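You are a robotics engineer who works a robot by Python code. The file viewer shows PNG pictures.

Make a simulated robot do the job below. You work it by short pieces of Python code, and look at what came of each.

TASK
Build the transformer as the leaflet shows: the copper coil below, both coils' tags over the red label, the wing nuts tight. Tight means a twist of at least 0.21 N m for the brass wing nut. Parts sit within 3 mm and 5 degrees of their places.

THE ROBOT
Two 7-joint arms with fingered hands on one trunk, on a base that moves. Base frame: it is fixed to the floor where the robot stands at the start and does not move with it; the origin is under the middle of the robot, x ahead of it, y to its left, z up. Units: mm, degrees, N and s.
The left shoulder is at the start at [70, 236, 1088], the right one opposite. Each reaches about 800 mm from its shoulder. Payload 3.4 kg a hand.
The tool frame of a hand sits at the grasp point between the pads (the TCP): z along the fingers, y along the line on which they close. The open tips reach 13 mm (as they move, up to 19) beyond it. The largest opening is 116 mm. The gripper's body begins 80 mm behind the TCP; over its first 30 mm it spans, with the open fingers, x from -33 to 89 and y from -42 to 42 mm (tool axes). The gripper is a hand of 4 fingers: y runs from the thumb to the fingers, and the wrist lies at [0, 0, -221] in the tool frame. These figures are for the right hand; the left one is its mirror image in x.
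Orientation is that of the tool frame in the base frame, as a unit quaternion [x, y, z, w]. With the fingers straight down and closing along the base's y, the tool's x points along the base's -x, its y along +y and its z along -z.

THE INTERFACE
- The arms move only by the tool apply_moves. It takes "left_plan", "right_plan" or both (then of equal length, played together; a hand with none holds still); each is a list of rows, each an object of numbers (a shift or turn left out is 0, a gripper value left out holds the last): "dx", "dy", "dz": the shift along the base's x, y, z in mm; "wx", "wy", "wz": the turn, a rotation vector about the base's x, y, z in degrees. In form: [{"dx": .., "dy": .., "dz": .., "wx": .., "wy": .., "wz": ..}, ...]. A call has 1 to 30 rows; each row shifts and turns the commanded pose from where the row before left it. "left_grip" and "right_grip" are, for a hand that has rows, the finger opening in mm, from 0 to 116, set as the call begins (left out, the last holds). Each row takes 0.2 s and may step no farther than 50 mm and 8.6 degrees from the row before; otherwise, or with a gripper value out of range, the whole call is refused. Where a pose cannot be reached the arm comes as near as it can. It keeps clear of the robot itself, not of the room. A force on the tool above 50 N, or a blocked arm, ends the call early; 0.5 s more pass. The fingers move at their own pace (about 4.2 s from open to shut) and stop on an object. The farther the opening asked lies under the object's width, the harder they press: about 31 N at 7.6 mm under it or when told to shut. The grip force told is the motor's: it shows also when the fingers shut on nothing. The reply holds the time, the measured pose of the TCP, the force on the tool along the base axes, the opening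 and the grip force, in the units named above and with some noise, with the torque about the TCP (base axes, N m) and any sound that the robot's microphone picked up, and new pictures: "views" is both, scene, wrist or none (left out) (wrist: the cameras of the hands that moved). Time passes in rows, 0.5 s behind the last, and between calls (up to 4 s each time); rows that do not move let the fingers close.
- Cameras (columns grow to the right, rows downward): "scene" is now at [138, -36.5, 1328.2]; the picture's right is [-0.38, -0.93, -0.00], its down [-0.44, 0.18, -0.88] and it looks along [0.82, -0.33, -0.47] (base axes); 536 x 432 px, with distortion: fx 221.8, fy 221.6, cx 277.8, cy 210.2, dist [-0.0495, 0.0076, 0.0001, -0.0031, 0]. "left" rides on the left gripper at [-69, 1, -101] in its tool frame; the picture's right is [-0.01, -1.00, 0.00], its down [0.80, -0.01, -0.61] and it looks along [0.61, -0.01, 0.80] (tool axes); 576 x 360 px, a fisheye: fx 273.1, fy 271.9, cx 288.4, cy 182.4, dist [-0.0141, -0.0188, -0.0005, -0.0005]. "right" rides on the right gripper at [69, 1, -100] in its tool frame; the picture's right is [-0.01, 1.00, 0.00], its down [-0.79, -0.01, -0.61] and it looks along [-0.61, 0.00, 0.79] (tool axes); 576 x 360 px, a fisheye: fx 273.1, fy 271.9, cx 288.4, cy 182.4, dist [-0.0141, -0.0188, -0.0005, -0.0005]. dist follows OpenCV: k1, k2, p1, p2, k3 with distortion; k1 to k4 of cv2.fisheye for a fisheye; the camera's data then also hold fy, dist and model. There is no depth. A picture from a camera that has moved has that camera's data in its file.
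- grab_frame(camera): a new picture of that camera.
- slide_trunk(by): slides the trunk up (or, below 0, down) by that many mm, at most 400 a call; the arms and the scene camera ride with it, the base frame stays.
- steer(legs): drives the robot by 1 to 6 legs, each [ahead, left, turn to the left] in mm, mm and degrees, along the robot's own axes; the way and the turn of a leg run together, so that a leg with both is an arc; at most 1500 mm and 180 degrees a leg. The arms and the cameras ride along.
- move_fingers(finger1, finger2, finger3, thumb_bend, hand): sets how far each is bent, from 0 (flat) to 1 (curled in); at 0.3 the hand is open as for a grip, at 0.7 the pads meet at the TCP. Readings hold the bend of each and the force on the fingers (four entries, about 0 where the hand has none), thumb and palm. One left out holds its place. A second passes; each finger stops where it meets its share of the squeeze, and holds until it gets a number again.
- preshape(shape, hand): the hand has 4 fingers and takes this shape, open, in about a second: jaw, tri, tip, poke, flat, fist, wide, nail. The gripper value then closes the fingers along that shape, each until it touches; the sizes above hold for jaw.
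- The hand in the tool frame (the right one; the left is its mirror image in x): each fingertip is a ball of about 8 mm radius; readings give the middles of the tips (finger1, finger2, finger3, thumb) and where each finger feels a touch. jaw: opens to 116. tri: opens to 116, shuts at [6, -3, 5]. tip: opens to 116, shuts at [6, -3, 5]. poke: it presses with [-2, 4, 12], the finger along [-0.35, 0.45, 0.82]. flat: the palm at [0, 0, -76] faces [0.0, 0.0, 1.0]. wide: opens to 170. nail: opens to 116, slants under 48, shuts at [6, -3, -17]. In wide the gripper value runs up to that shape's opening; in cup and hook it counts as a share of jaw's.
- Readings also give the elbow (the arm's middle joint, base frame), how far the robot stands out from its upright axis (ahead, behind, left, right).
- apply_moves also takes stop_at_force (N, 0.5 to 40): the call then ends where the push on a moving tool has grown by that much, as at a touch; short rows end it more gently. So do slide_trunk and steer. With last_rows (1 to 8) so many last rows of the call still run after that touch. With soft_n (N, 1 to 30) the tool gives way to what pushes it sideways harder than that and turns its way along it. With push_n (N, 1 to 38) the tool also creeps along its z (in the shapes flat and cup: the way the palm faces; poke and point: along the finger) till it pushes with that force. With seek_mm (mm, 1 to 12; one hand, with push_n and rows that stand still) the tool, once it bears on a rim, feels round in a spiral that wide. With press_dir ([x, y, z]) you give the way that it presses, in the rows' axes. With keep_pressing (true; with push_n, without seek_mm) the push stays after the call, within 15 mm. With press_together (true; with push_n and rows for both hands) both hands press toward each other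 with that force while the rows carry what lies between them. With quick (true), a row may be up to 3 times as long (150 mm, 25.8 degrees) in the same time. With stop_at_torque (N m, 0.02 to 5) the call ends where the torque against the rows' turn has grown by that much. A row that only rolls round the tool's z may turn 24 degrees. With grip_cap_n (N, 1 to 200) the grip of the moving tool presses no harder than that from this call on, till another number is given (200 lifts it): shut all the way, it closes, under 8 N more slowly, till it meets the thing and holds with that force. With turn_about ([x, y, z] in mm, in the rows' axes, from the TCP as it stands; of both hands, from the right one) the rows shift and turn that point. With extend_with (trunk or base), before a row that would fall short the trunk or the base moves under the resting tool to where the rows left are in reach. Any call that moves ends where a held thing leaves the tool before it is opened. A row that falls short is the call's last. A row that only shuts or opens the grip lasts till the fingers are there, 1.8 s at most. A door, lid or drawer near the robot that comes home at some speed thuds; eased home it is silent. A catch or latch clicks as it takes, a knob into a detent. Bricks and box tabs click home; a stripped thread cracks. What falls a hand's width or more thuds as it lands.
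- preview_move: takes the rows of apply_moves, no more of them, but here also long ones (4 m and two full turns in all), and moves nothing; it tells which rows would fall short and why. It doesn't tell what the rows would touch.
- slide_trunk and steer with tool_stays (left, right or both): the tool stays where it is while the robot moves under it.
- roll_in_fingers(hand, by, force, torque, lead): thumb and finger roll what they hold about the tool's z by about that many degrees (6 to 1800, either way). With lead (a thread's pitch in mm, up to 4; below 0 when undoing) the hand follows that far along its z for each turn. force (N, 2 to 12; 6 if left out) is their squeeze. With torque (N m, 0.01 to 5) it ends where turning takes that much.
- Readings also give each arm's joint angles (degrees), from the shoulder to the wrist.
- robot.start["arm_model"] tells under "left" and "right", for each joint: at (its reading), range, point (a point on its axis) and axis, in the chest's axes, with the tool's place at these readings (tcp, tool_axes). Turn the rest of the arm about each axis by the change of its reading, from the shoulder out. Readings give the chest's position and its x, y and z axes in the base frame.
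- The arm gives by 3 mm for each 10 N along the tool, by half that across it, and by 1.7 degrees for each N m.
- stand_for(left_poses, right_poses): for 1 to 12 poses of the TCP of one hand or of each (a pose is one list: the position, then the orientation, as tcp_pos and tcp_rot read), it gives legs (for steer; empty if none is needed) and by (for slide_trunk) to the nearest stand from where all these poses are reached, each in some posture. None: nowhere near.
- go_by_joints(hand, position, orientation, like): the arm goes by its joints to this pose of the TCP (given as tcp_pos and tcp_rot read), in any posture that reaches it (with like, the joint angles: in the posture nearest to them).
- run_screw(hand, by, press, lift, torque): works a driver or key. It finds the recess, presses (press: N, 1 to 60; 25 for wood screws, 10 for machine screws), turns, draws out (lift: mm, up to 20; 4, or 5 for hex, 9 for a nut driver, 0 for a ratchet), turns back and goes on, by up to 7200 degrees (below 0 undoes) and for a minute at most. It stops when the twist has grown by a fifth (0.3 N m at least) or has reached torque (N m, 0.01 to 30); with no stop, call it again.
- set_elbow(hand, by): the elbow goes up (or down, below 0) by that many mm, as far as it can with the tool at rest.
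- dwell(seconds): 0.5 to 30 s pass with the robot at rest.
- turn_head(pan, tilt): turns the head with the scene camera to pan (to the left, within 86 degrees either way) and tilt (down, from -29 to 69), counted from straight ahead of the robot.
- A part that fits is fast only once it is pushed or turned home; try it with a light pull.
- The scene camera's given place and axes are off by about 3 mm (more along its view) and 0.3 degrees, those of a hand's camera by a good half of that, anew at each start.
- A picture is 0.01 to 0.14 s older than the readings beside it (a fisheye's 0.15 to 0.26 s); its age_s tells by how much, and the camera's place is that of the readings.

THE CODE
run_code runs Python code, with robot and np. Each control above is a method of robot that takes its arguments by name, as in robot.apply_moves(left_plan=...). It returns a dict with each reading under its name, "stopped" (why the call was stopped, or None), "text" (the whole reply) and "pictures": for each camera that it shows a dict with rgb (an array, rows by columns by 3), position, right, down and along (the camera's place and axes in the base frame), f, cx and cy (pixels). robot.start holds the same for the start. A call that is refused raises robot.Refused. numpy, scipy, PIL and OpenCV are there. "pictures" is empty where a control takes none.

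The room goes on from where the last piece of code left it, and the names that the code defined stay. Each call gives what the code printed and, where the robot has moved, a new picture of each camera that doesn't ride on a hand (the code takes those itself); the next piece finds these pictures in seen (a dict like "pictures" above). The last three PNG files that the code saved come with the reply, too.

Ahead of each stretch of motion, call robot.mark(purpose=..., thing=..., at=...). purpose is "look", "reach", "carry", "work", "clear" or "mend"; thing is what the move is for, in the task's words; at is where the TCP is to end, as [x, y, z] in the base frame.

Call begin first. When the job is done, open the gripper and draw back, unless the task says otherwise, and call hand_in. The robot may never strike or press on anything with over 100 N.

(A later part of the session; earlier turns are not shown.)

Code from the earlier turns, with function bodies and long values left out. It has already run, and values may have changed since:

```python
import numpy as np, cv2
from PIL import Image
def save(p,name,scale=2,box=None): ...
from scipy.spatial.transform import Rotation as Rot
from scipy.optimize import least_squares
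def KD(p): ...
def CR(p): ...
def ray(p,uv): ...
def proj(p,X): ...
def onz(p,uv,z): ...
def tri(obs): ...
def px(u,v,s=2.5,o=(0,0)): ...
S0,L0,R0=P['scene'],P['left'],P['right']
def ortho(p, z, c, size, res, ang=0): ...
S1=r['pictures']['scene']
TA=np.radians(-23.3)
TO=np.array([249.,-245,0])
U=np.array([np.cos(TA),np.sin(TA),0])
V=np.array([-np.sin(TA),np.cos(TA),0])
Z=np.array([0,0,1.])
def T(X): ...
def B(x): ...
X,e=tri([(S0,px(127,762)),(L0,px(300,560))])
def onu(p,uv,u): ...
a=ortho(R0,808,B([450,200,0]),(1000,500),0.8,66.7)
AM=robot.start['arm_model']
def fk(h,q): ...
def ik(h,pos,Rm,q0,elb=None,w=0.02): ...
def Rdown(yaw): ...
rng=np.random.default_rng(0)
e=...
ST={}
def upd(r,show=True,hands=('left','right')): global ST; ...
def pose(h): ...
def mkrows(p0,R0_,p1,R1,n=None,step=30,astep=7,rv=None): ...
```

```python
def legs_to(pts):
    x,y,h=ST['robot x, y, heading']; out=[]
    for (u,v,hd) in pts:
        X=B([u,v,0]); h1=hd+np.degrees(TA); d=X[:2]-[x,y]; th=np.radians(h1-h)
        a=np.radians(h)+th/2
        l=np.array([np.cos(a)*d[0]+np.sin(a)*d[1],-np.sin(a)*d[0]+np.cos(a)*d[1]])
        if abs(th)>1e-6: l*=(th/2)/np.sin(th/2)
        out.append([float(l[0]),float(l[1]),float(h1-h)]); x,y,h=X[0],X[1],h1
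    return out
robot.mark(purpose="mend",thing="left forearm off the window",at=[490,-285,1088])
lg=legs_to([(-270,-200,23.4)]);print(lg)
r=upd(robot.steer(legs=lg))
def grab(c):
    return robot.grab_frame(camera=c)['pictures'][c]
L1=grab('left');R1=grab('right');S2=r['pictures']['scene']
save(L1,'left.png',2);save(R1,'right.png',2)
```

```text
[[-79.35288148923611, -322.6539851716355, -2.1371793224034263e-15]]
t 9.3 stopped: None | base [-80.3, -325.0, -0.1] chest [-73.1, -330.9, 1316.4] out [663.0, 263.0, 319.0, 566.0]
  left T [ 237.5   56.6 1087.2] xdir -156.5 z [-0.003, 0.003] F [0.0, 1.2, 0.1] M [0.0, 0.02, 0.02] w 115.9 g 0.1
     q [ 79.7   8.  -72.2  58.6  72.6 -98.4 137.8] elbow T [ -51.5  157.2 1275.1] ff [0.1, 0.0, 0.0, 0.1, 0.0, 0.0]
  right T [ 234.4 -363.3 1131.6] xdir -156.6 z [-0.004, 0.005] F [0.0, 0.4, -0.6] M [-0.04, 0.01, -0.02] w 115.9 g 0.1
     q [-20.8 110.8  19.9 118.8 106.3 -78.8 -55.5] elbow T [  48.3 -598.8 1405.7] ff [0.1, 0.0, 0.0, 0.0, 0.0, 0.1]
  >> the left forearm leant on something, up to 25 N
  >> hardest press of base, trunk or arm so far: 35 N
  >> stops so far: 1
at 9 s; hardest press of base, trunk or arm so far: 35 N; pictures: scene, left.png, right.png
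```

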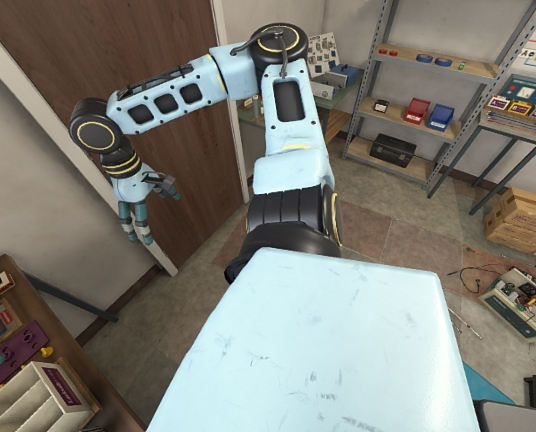

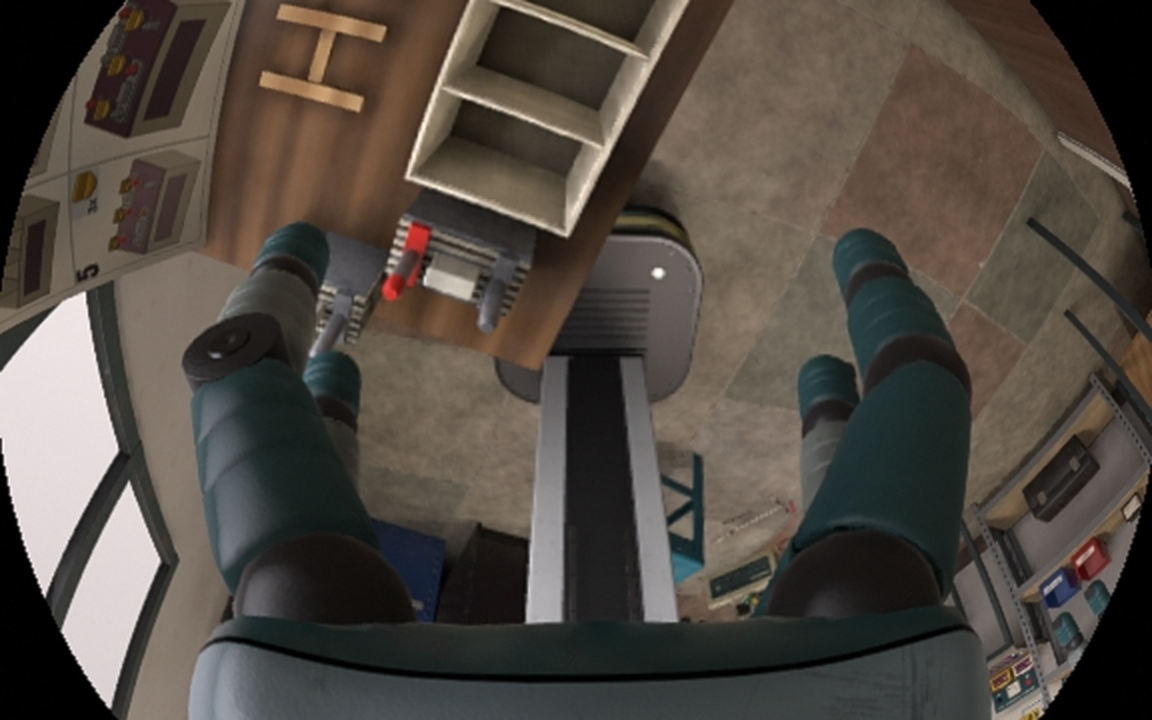

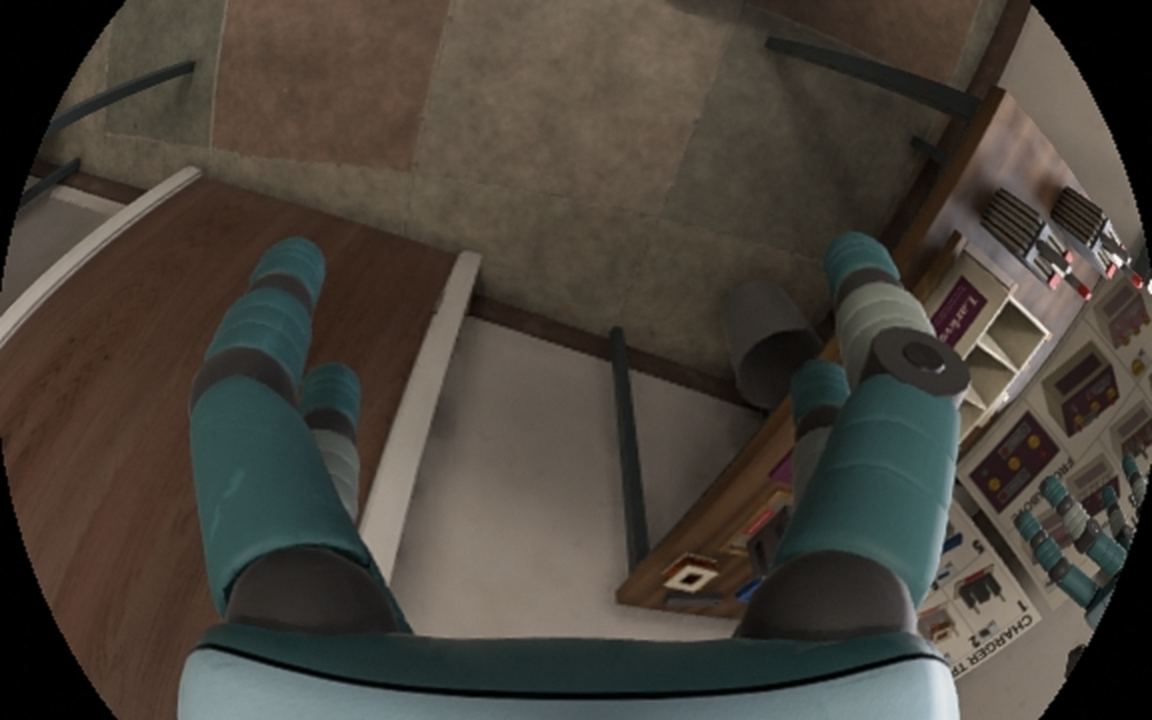

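```python
print('bin',T(onz(R1,px(722,305,2),0)),T(onz(R1,px(755,282,2),0)),T(onz(R1,px(735,365,2),300)))
print('legs',T(onz(R1,px(768,44,2),0)),T(onz(R1,px(617,328,2),0)),'door',T(onz(R1,px(481,254,2),0)),T(onz(R1,px(460,251,2),0)),'skirt',T(onz(R1,px(474,294,2),0)))
print('stool feet',T(onz(L1,px(697,456,2),0)))
for z in [150,250,300]:
    print('base',z,[onz(L1,px(*uv,2),z)[:2]-[-80,-325] for uv in [(702,290),(690,255),(660,236),(620,235),(690,370),(670,397),(496,360),(512,395)]])
print('table corner',T(tri([(R1,px(1002,89,2)),(L1,px(544,371,2)),(S0,px(890,1012)),(S1,px(538,708))])[0]),tri([(R1,px(1002,89,2)),(L1,px(544,371,2)),(S0,px(890,1012)),(S1,px(538,708))])[1])
X,e=tri([(S0,px(772,503)),(R0,px(523,718)),(S1,px(108,388)),(R1,px(617,603,2))]);print('far corner',T(X),e)
print('leaf2 top',tri([(S0,px(529,387)),(R1,px(905,700,2))]))
def Rt(yaw,pitch=0): return Rot.from_euler('y',-pitch,degrees=True).as_matrix()@Rdown(yaw)
ch=np.array(ST['chest position'])
for pos in [[400,-190,1060-1316],[380,-190,1040-1316]]:
  for pit in [0,25,35]:
    q,e,pts=ik('right',np.array(pos),Rt(0,pit),np.array([0,10,-16,113,11,-110,-69.]),elb=np.array([60,-290,-270]));print(pos,pit,q,round(e,1),pts[3],pts[5])
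```

```text
bin [693.4 259.7   0. ] [593.6 306.6   0. ] [687.1 211.4 300. ]
legs [35.8 21.6  0. ] [873.   29.6   0. ] door [ 800.1 -379.2    0. ] [ 811.3 -432.1    0. ] skirt [ 918.4 -361.     0. ]
stool feet [-719.4 -787.9    0. ]
base 150 [array([  54.6, -240.4]), array([ 140., -203.]), array([ 181.8, -134.5]), array([181.4, -51. ]), array([-171.3, -242.5]), array([-259.2, -202.7]), array([-146.9,  228.9]), array([-257.4,  197.2])]
base 250 [array([ 110.8, -213.6]), array([ 188. , -179.8]), array([ 225.8, -117.9]), array([225.4, -42.4]), array([ -93.4, -215.5]), array([-172.8, -179.6]), array([-71.3, 210.5]), array([-171.2,  181.9])]
base 300 [array([ 138.9, -200.2]), array([ 212. , -168.2]), array([ 247.7, -109.6]), array([247.4, -38.1]), array([ -54.4, -202. ]), array([-129.6, -168. ]), array([-33.5, 201.3]), array([-128. ,  174.2])]
table corner [  3.3  -7.4 790.9] [0.9, 3.1, 2.6, 2.1]
far corner [914.6  -0.2 795.9] [0.5, 1.0, 0.3, 0.4]
leaf2 top (array([1101. , -129.7, 1076.7]), [4.8, 5.1])
[400, -190, -256] 0 [  38.9   42.5  -39.2  120.3   62.8 -115.   -34.8] 0.2 [ 219.1 -406.2 -151.3] [ 400.  -190.2  -34.7]
[400, -190, -256] 25 [   4.4   18.3  -15.7  140.7   12.1 -115.   -63.4] 0.2 [ 115.1 -313.4 -258.4] [ 306.3 -190.2  -55.5]
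[400, -190, -256] 35 [  -4.8   12.6  -14.9  144.    -0.1 -104.2  -70.6] 8.9 [  72.9 -287.4 -269.3] [ 284.2 -186.7  -73.9]
[380, -190, -276] 0 [  31.3   42.3  -36.2  124.4   58.4 -115.   -35.1] 0.2 [ 198.2 -406.3 -169.6] [ 380.  -190.2  -54.7]
[380, -190, -276] 25 [  -5.    12.3  -13.9  143.6    3.8 -111.6  -70.4] 0.0 [  72.1 -286.6 -269.4] [ 286.5 -190.1  -75.3]
[380, -190, -276] 35 [  -9.8   14.5  -16.6  144.    -1.8 -100.3  -68.4] 17.9 [  49.4 -295.5 -267. ] [ 274.5 -182.3  -95.4]
at 9 s; hardest press of base, trunk or arm so far: 35 N; pictures: none, as the robot has not moved
```

```python
x,y,h=ST['robot x, y, heading']
tp=np.array([x+430,y-190,1065.])
robot.mark(purpose="reach",thing="transformer kit (arms in for the drive)",at=tp.tolist())
q,e,pts=ik('right',tp-np.array(ST['chest position']),Rt(0,22),np.array([0,10,-16,113,11,-110,-69.]),elb=np.array([60,-320,-270]));print(q,e,pts[3])
r=upd(robot.go_by_joints(hand='right',position=tp.tolist(),orientation=Rot.from_matrix(Rt(0,22)).as_quat().tolist(),like=q.tolist()))
p0,Ra=pose('left')
rows=mkrows(p0,Ra,[x+400,y+200,1040],Rdown(-80))
print(robot.preview_move(left_plan=rows))
```

```text
[  15.9   26.6  -21.7  133.6   24.6 -115.   -52.7] 0.17877558887647574 [ 161.4 -348.1 -231.4]
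t 12.5 stopped: None | base [-80.3, -325.0, -0.1] chest [-74.0, -329.9, 1315.0] out [663.0, 263.0, 321.0, 434.0]
  left T [ 236.9   59.3 1086.3] xdir -156.5 z [-0.003, 0.001] F [-0.3, -0.3, 0.2] M [-0.02, 0.01, 0.02] w 115.9 g 0.1
     q [ 79.7   8.  -72.2  58.6  72.6 -98.4 137.8] elbow T [ -51.5  157.2 1275.1] ff [0.0, 0.0, 0.1, 0.0, 0.0, 0.1]
  right T [ 199.8 -207.8 1064.1] xdir -156.7 z [0.339, 0.146] F [0.7, 1.5, -0.3] M [-0.01, -0.02, 0.02] w 115.9 g 0.2
     q [  17.5   29.7  -22.8  134.    28.  -114.4  -49.8] elbow T [  34.5 -470.  1093.3] ff [0.0, 0.0, 0.0, 0.0, 0.1, 0.1]
  >> hardest press of base, trunk or arm so far: 35 N
  >> stops so far: 1
{'stopped': None, 'text': 'every row is in reach\nleft fingertips at the last pose, as now bent (base frame): [[386.0, -133.0, 1036.0], [380.0, -96.0, 1036.0], [250.0, -118.0, 1036.0], [256.0, -156.0, 1036.0]]', 'every row is in reach': '', 'left fingertips at the last pose, as now bent (base frame)': [[386.0, -133.0, 1036.0], [380.0, -96.0, 1036.0], [250.0, -118.0, 1036.0], [256.0, -156.0, 1036.0]], 'pictures': {}}
at 12 s; hardest press of base, trunk or arm so far: 35 N; pictures: scene
```

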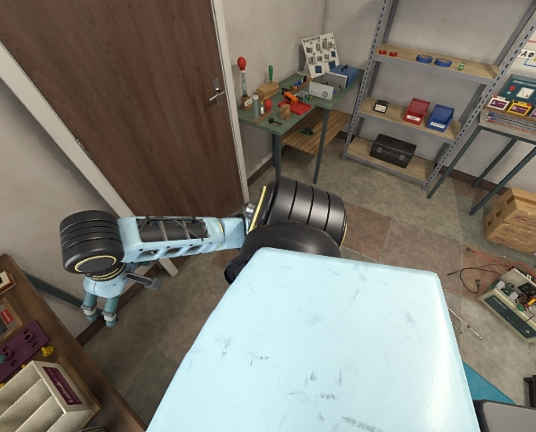

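```python
robot.mark(purpose="reach",thing="yellow coil",at=[x+400,y+200,1040])
r=upd(robot.apply_moves(left_plan=rows),hands=('left',))
assert r['stopped'] is None
robot.mark(purpose="reach",thing="transformer kit",at=B([560,-10,1065]).tolist())
lg=legs_to([(-130,-400,45),(320,-380,80)]);print(lg)
r=upd(robot.steer(legs=lg))
robot.mark(purpose="look",thing="leaflet and parts",at=r['right_tcp_pos'])
r=upd(robot.turn_head(pan=-15,tilt=50),show=False)
L2=grab('left');R2=grab('right');S3=r['pictures']['scene']
save(L2,'left.png',2.5);save(R2,'right.png',2.5);save(S3,'scene.png',2.5)
```

```text
t 15.4 stopped: None | base [-80.3, -325.0, -0.1] chest [-74.0, -328.0, 1315.7] out [476.0, 263.0, 523.0, 433.0]
  left T [  17.7  137.5 1041.3] xdir 123.1 z [0.002, -0.001] F [0.5, 0.1, 0.4] M [-0.02, -0.02, 0.0] w 115.9 g 0.0
     q [ 65.7  58.6 -73.5 122.3  76.9 -92.8  71.2] elbow T [-241.8  299.5 1255. ] ff [0.0, 0.0, 0.0, 0.1, 0.1, 0.0]
  >> left joints allow a turn about the tool's z of: [240.0, -100.0]
  >> hardest press of base, trunk or arm so far: 35 N
  >> stops so far: 1
[[6.593957902481662, -242.92541179204633, 21.8], [229.07217183726948, -396.0490862041427, 35.0]]
t 20.1 stopped: None | base [397.3, -726.5, 57.4] chest [397.4, -720.5, 1315.1] out [476.0, 263.0, 523.0, 433.0]
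  left T [ 188.3   43.4 1040.5] xdir -179.8 z [-0.0, 0.002] F [0.5, -0.2, 0.6] M [-0.03, -0.02, -0.02] w 115.9 g 0.1
     q [ 65.7  58.6 -73.5 122.3  77.  -92.8  71.3] elbow T [ -90.6  -84.  1256.1] ff [0.1, 0.1, 0.1, 0.0, 0.1, 0.0]
  right T [ 576.9   11.1 1065.1] xdir -99.4 z [0.056, 0.365] F [1.7, -0.2, 0.1] M [0.01, -0.06, 0.0] w 115.9 g 0.0
     q [  17.6   29.7  -22.9  133.9   27.9 -114.4  -49.8] elbow T [ 707.6 -271.9 1092.2] ff [0.0, 0.0, 0.0, 0.1, 0.1, 0.0]
  >> hardest press of base, trunk or arm so far: 35 N
  >> stops so far: 1
at 22 s; hardest press of base, trunk or arm so far: 35 N; pictures: scene, left.png, right.png, scene.png
```

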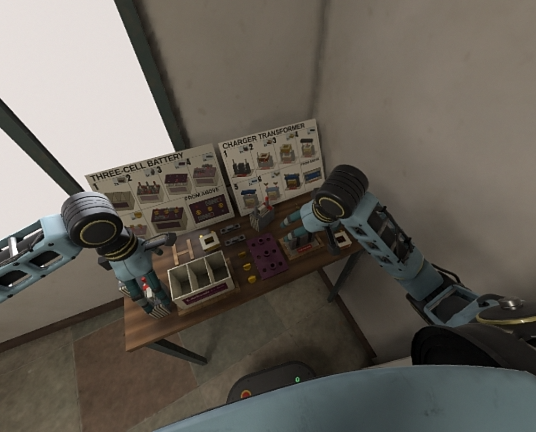

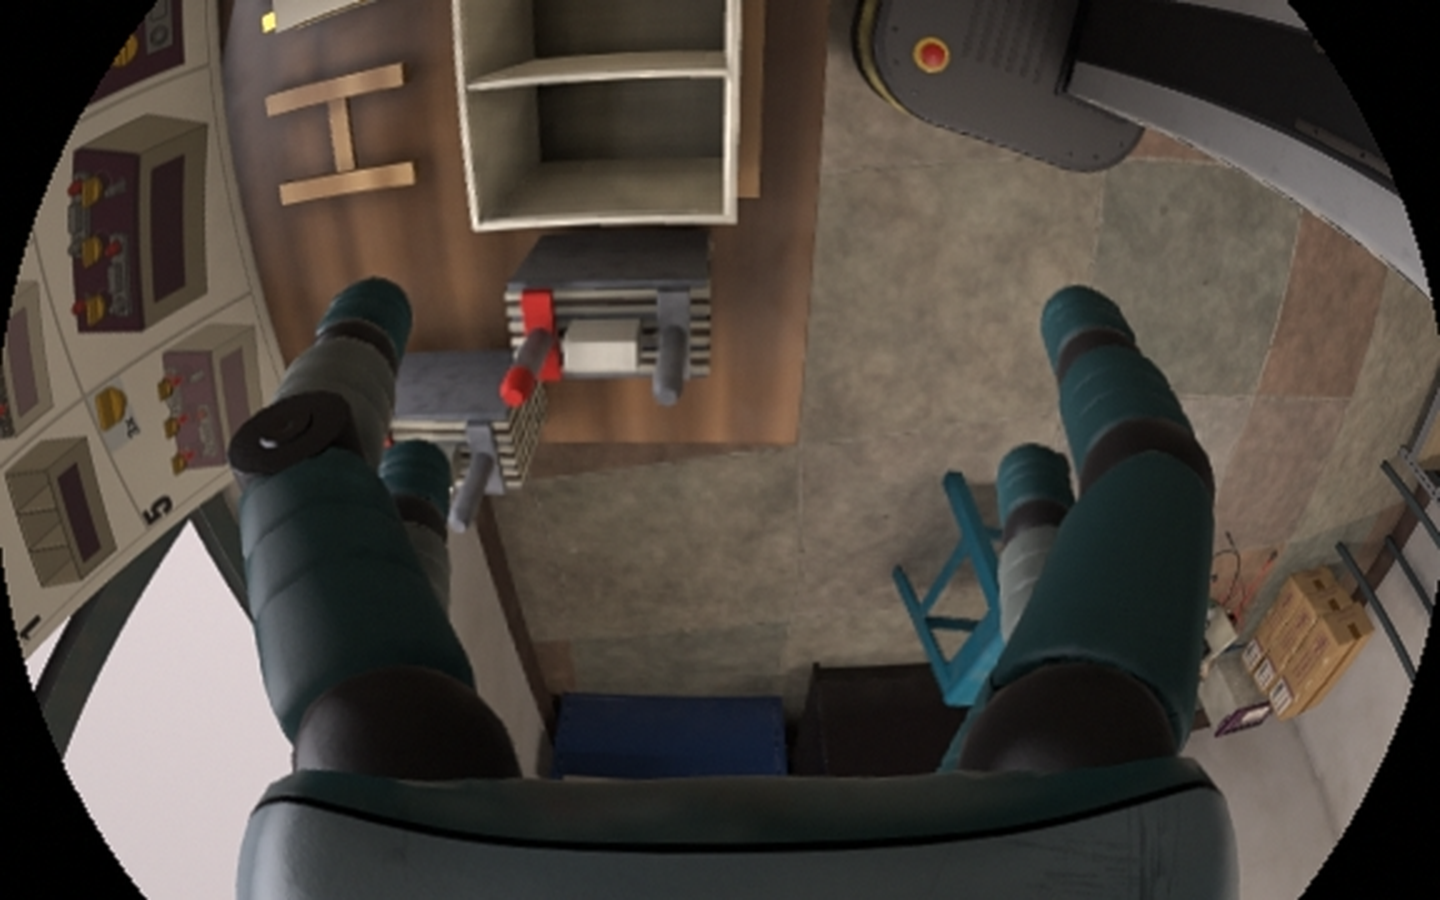

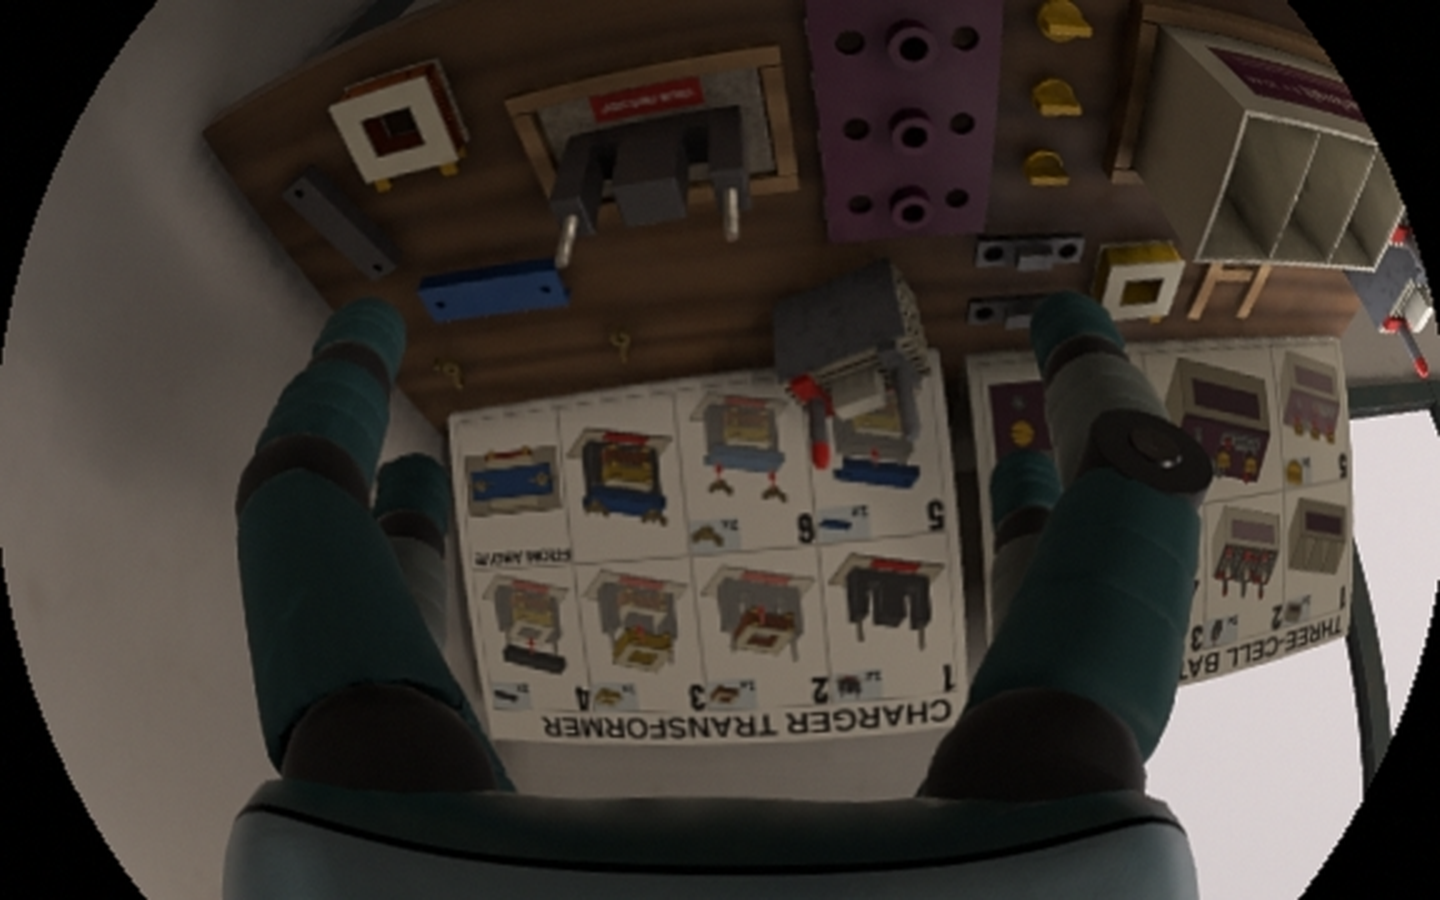

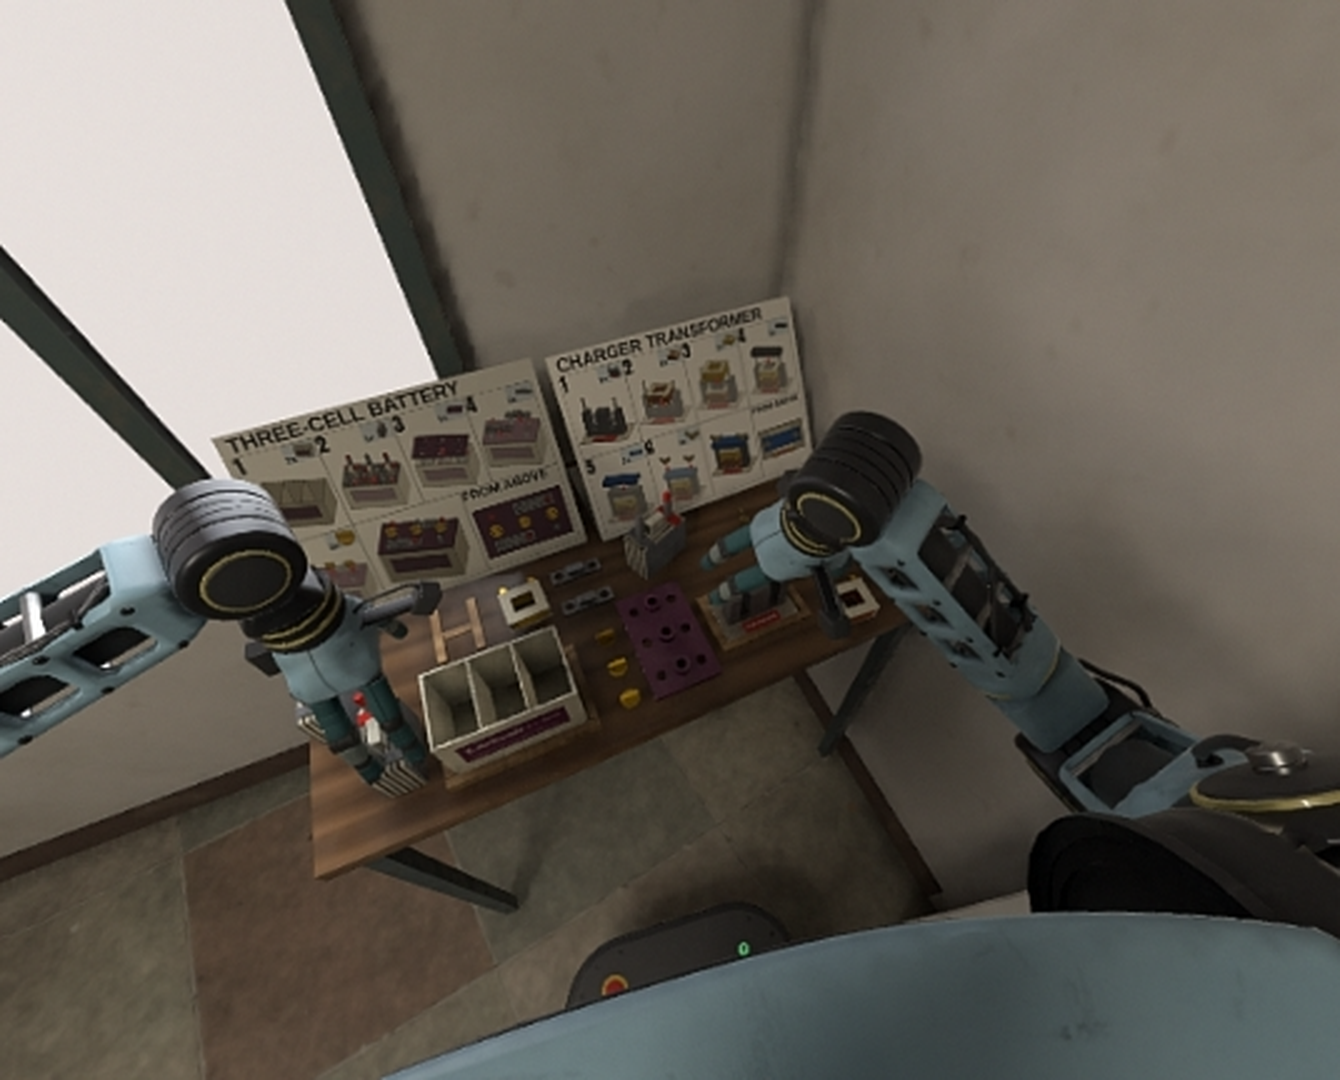

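```python
def grabn(c,n=6):
    ps=[grab(c) for i in range(n)]
    p=dict(ps[-1]); p['f32']=np.mean([q['rgb'].astype(np.float32) for q in ps],0); p['rgb']=np.clip(p['f32']+.5,0,255).astype(np.uint8)
    p['sd']=float(np.std([q['rgb'].astype(np.float32) for q in ps],0).mean())
    p['psd']=np.std([q['position'] for q in ps],0)
    for k in ['position','right','down','along']: p[k]=np.mean([q[k] for q in ps],0)
    return p
def gam(a,g=0.65,gain=1.15): return np.clip(255*gain*(np.clip(a,0,255)/255.)**g,0,255).astype(np.uint8)
def virt(p,cT,fovmm,size=(1200,900),up=None):
    # pinhole view from the same place, aimed at table-frame point cT; fovmm = width at that distance
    d=B(cT)-p['position']; dist=np.linalg.norm(d); d/=dist
    upv=Z if up is None else up[0]*U+up[1]*V+up[2]*Z
    rt=np.cross(d,upv); rt/=np.linalg.norm(rt); dn=np.cross(d,rt)
    f=size[0]*dist/fovmm
    q=dict(position=p['position'],right=rt,down=dn,along=d,f=f,fy=f,cx=size[0]/2,cy=size[1]/2,dist=np.zeros(5),model='radial')
    j,i=np.meshgrid(np.arange(size[0]),np.arange(size[1]))
    X=p['position']+100*(d+((j-q['cx'])/f)[...,None]*rt+((i-q['cy'])/f)[...,None]*dn)
    uv=proj(p,X).astype(np.float32)
    q['rgb']=gam(cv2.remap(p.get('f32',p['rgb'].astype(np.float32)),uv[...,0],uv[...,1],cv2.INTER_LANCZOS4))
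    q['src']=p
    return q
R2=grabn('right');print(R2['sd'],R2['psd'])
v1=virt(R2,[680,410,930],480,(1500,1000));save(v1,'a.png',1)
v2=virt(R2,[750,140,820],360,(1500,1100));save(v2,'b.png',1)
```

```text
1.0195369720458984 [0. 0. 0.]
at 22 s; hardest press of base, trunk or arm so far: 35 N; pictures: a.png, b.png
```

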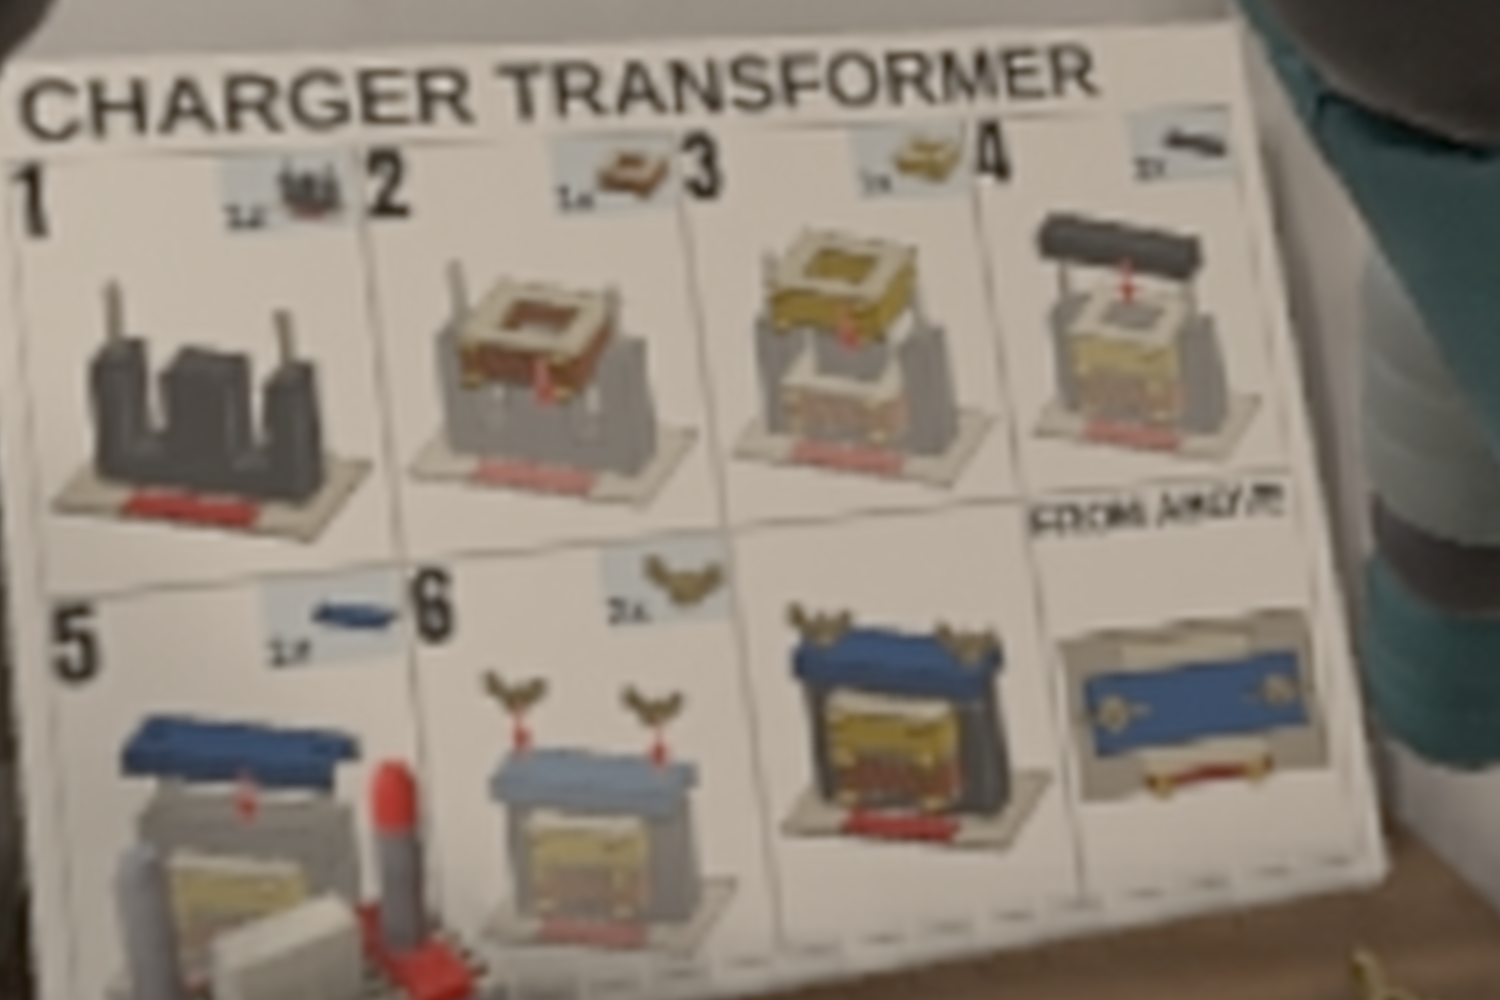

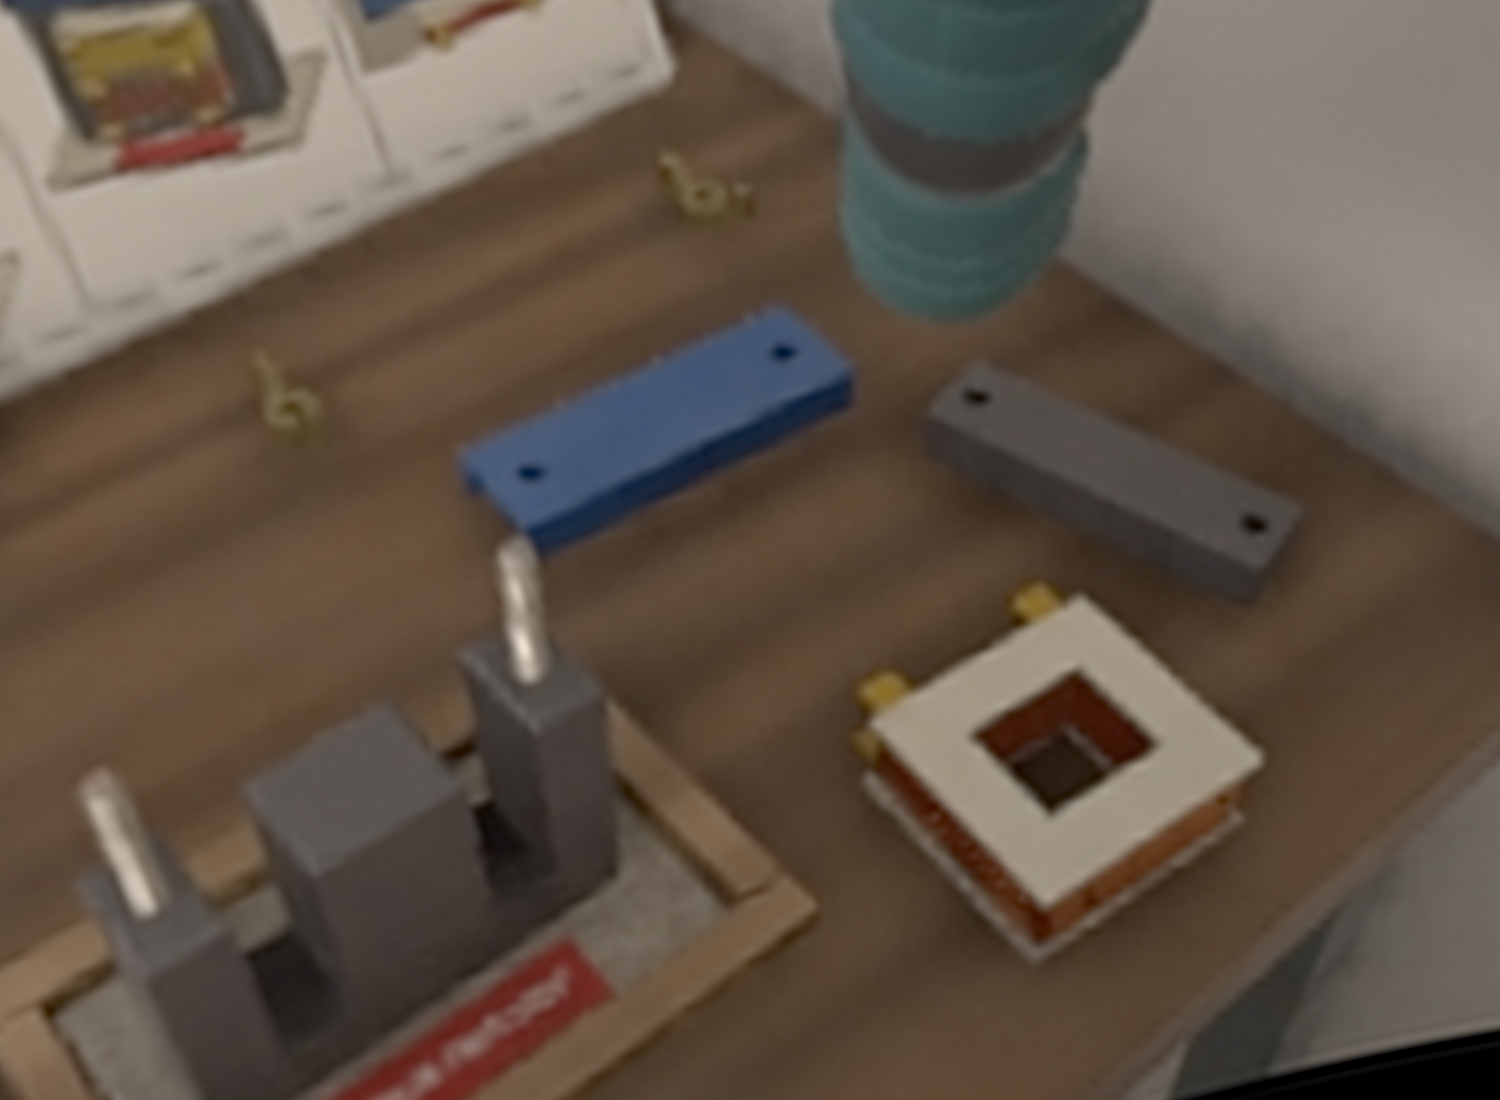

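```python
S3=grabn('scene')
v3=virt(R2,[630,110,840],200,(1200,1000));save(v3,'a.png',1)
v4=virt(R0,[720,130,830],330,(1400,1000));save(v4,'b.png',1)
v5=virt(R2,[320,250,810],160,(1000,800));v6=virt(L0,[320,250,810],160,(1000,800))
Image.fromarray(np.hstack([v5['rgb'],v6['rgb']])).save('c.png')
```

```text
at 22 s; hardest press of base, trunk or arm so far: 35 N; pictures: a.png, b.png, c.png
```

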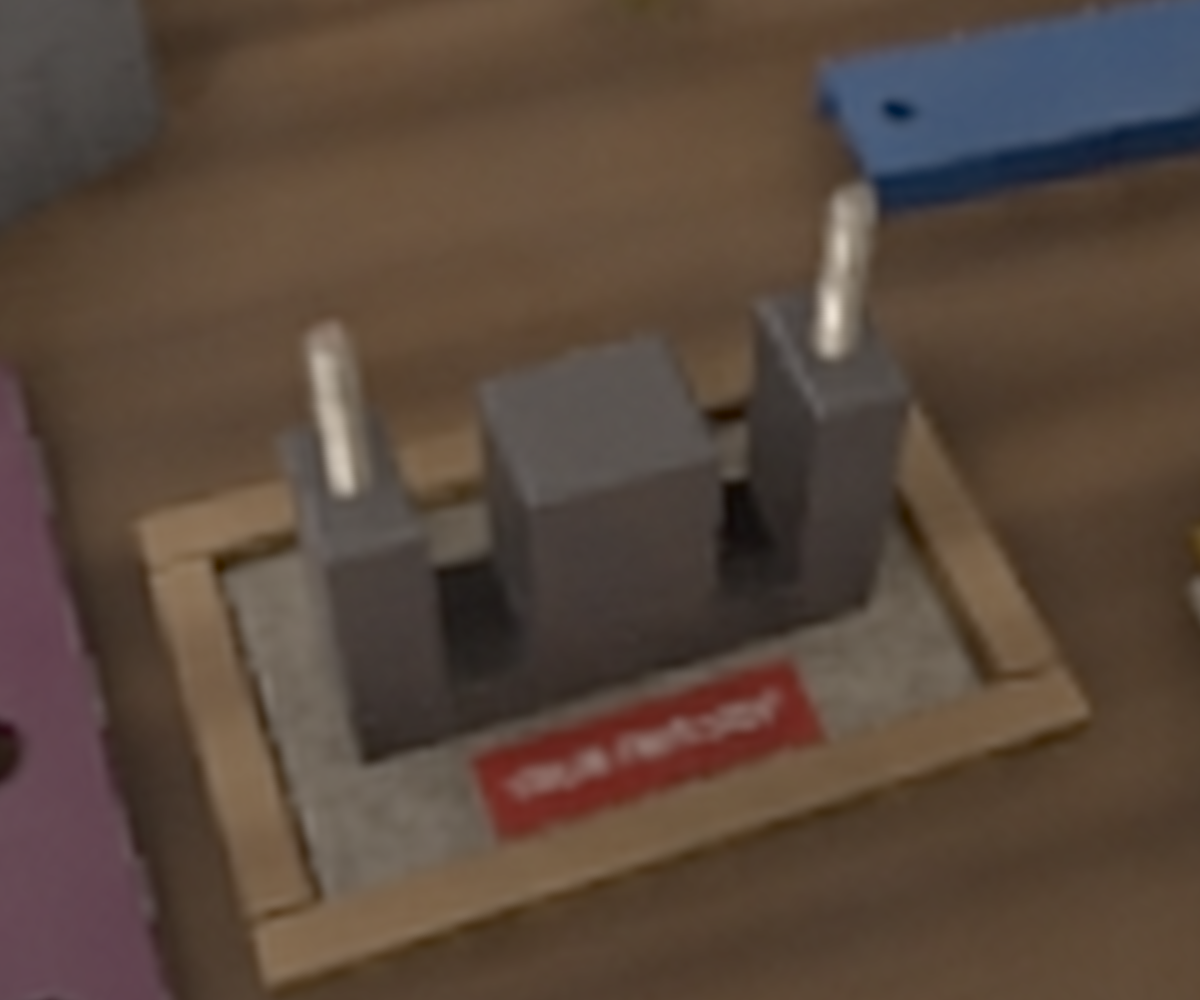

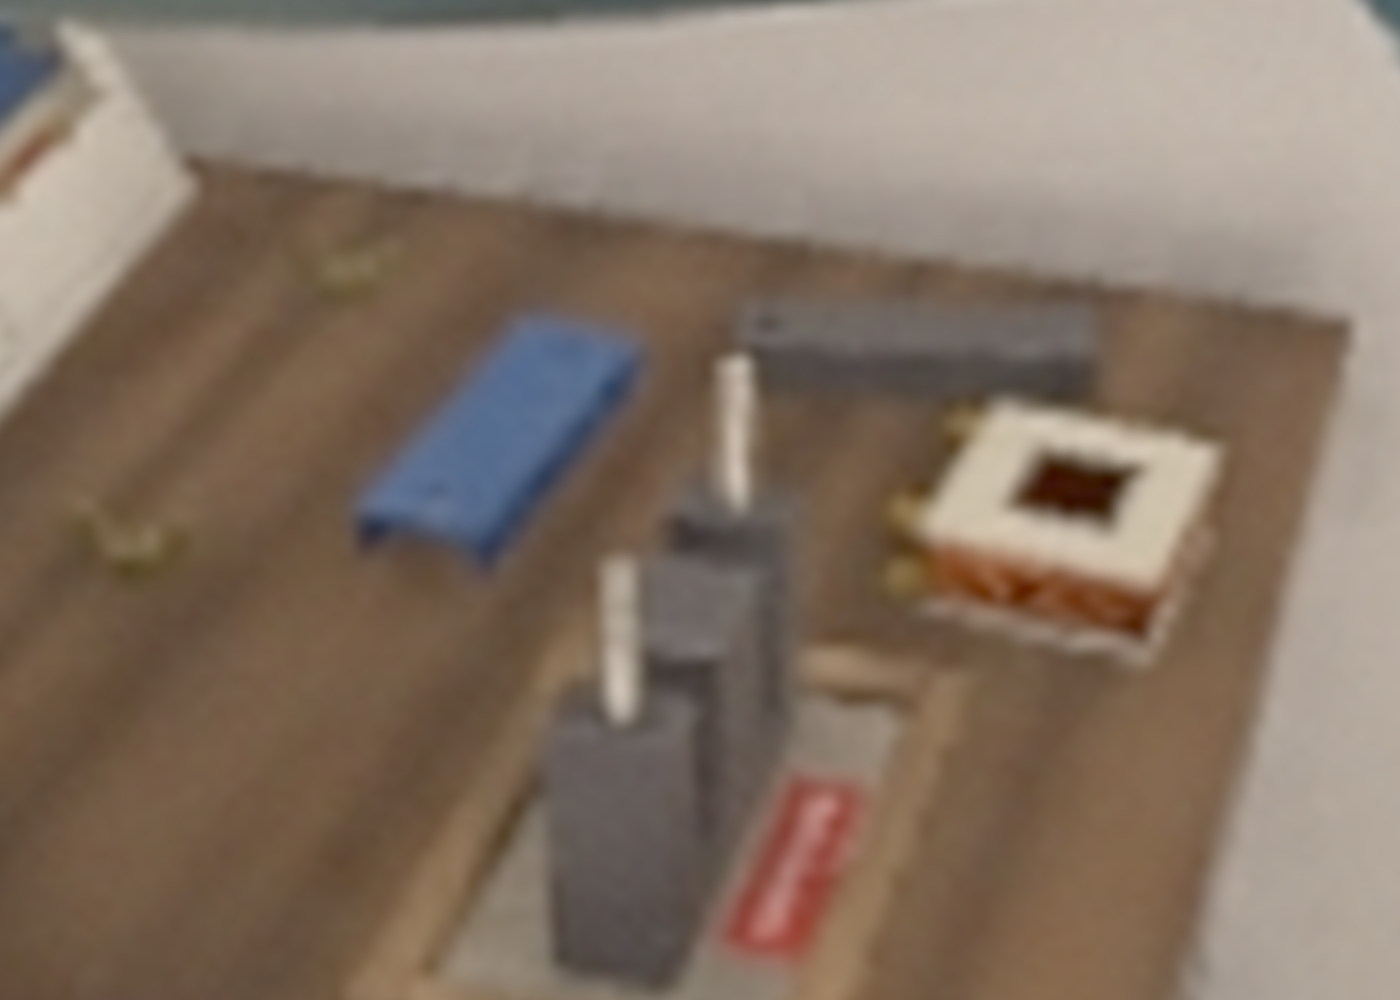

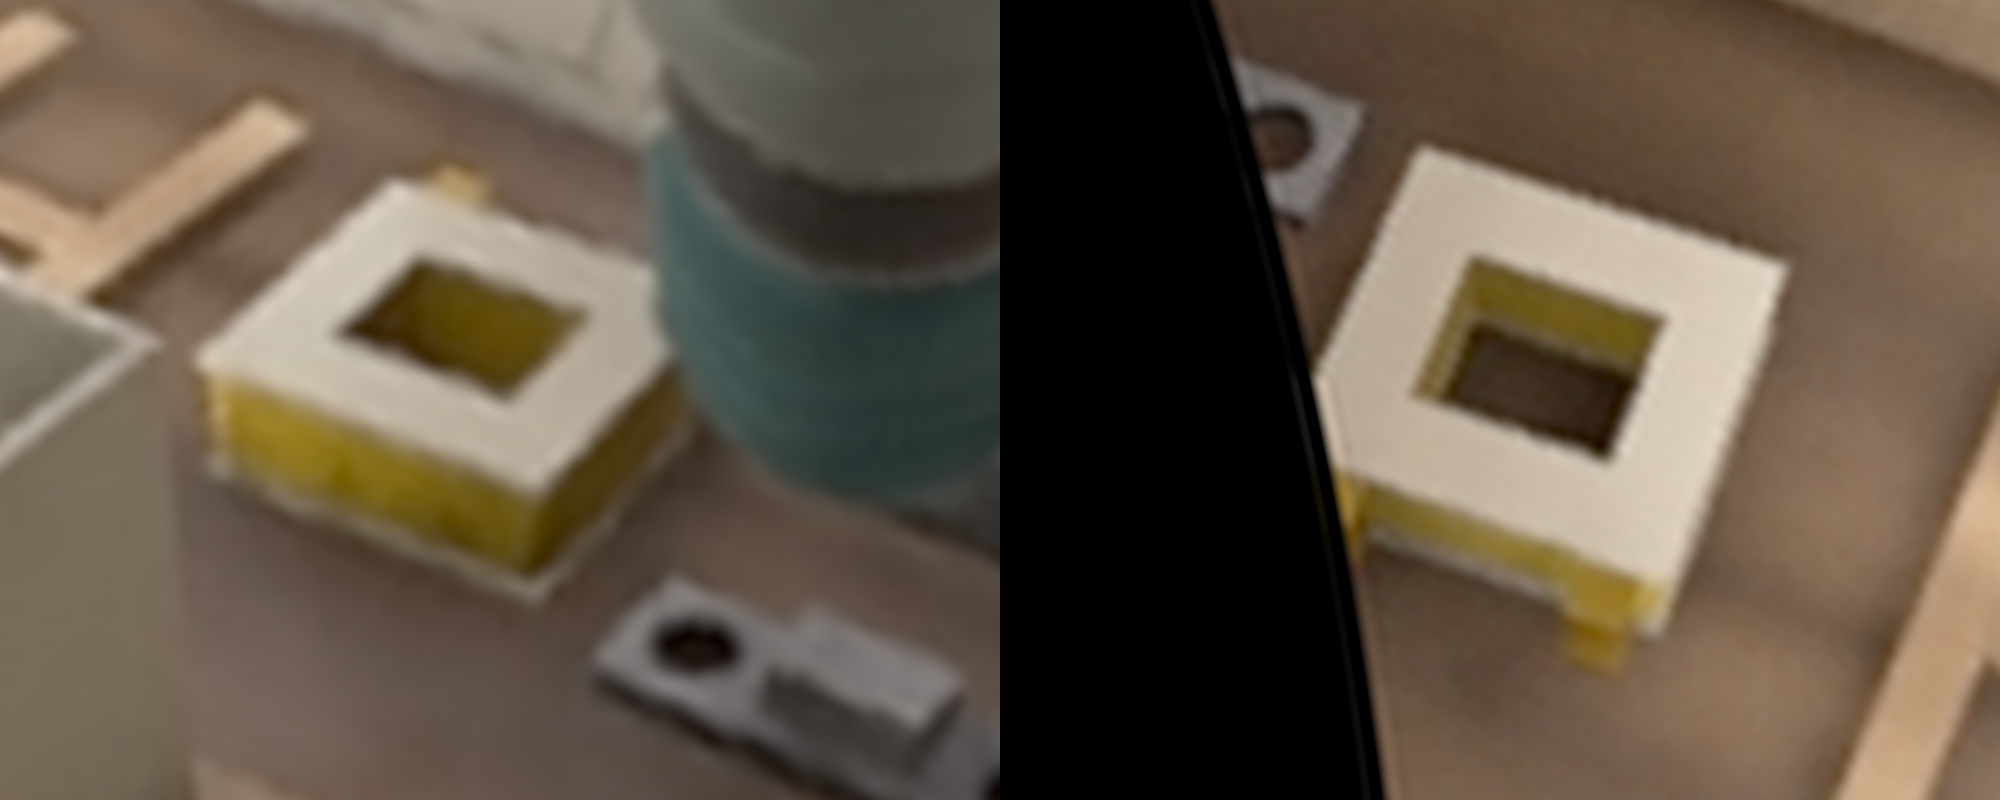

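```python
def tt(name,*obs):
    X,e=tri([(p,np.array(uv,float)) for p,uv in obs]); print(name,T(X),e); return T(X)
tt('studL top',(v3,(326,335)),(v4,(619,560)))
tt('studL foot',(v3,(348,485)),(v4,(622,718)))
tt('studR top',(v3,(855,195)),(v4,(736,360)))
tt('studR foot',(v3,(835,348)),(v4,(738,505)))
tt('core foot FL',(v3,(363,762)),(v4,(683,990)))
tt('label TL',(v3,(474,757)),(v4,(725,945)))
tt('label TR',(v3,(793,660)),(v4,(795,777)))
for a,b in [((868,722),(915,530)),((1083,595),(995,400)),((1265,760),(1228,445)),((1045,908),(1158,588)),((1037,965),(1150,662)),((862,785),(912,607))]: tt('cu',(v2,a),(v4,b))
for a,b in [((459,458),(355,513)),((528,532),(490,535)),((857,370),(648,342)),((778,305),(522,315)),((535,556),(487,575))]: tt('blue',(v2,a),(v4,b))
for a,b in [((924,415),(730,340)),((1257,573),(1090,355)),((1302,513),(1100,310)),((1245,603),(1090,400)),((976,398),(768,322))]: tt('yoke',(v2,a),(v4,b))
tt('nut1',(v2,(290,410)),(v4,(135,548)));tt('nut2',(v2,(703,195)),(v4,(348,270)))
for a,b in [((193,360),(790,265)),((388,180),(652,583)),((535,497),(422,143)),((205,470),(660,632))]: tt('ye',(v5,a),(v6,b))
print('cam',T(R2['position']))
for n,pts,z,v in [('cu',[(868,722),(1083,595),(1265,760),(1045,908),(972,737),(1079,668),(1162,745),(1053,815),(880,688),(1035,598)],818,v2),('leg',[(481,385),(658,340),(716,456),(533,503)],862,v3),('yoke',[(976,398),(1254,524),(924,415),(979,362),(1302,513),(1257,573)],809,v2),('blue',[(531,472),(783,352),(459,458),(528,532),(857,370),(778,305)],808,v2)]:
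    print(n,T(onz(v,pts,z))[:,:2].tolist().__repr__() if False else np.round(T(onz(v,pts,z))[:,:2],1).tolist())
```

```text
studL top [588.4 106.3 901.7] [7.5, 5.5]
studL foot [588.1 106.5 865.3] [10.0, 7.8]
studR top [668.6 107.  901. ] [6.7, 4.6]
studR foot [668.8 106.8 865.4] [9.2, 6.8]
core foot FL [581.1  92.6 805.5] [11.5, 9.7]
label TL [599.7  89.  802.8] [9.4, 7.8]
label TR [659.6  90.1 801.8] [4.9, 4.0]
cu [735.3  81.8 821.7] [2.5, 2.3]
cu [797.8  76.5 823.2] [2.7, 2.5]
cu [790.9  17.4 825.1] [7.5, 6.4]
cu [731.5  23.7 819.7] [8.3, 7.1]
cu [732.5  23.7 797.7] [5.4, 4.7]
cu [734.4  81.3 800.1] [1.5, 1.4]
blue [717.5 218.1 812.1] [3.0, 3.1]
blue [714.4 181.9 814.9] [4.8, 4.9]
blue [817.5 175.4 814. ] [6.1, 6.2]
blue [819.7 211.1 814.3] [2.3, 2.3]
blue [717.1 184.6 801.6] [6.7, 7.0]
yoke [819.1 151.8 815.7] [1.4, 1.4]
yoke [842.9  60.  813.9] [0.3, 0.3]
yoke [862.9  62.6 817.7] [6.4, 5.8]
yoke [843.6  60.2 800.7] [5.4, 5.0]
yoke [833.2 146.2 815.8] [3.6, 3.6]
nut1 [695.2 267.3 806.9] [4.7, 5.1]
nut2 [840.8 271.  808.4] [4.2, 4.5]
ye [285.6 215.7 824.2] [1.3, 1.3]
ye [282.6 273.3 824.6] [10.0, 11.2]
ye [347.9 219.5 823.9] [0.2, 0.2]
ye [273.5 252.  770.5] [84.1, 86.0]
cam [ 559.9  -88.2 1133. ]
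cu [[737.7, 84.4], [802.2, 79.9], [797.0, 21.4], [733.1, 26.1], [752.4, 66.7], [785.0, 65.2], [782.9, 38.5], [751.0, 40.9], [746.3, 89.8], [792.8, 86.5]]
leg [[614.3, 122.9], [644.3, 122.2], [644.7, 97.0], [614.8, 98.0]]
yoke [[839.8, 152.4], [860.0, 73.7], [824.3, 156.5], [851.0, 162.5], [872.4, 68.4], [847.3, 62.4]]
blue [[731.4, 206.7], [813.0, 201.2], [720.0, 223.1], [718.4, 189.3], [823.7, 182.4], [825.3, 217.9]]
at 22 s; hardest press of base, trunk or arm so far: 35 N; pictures: none, as the robot has not moved
```

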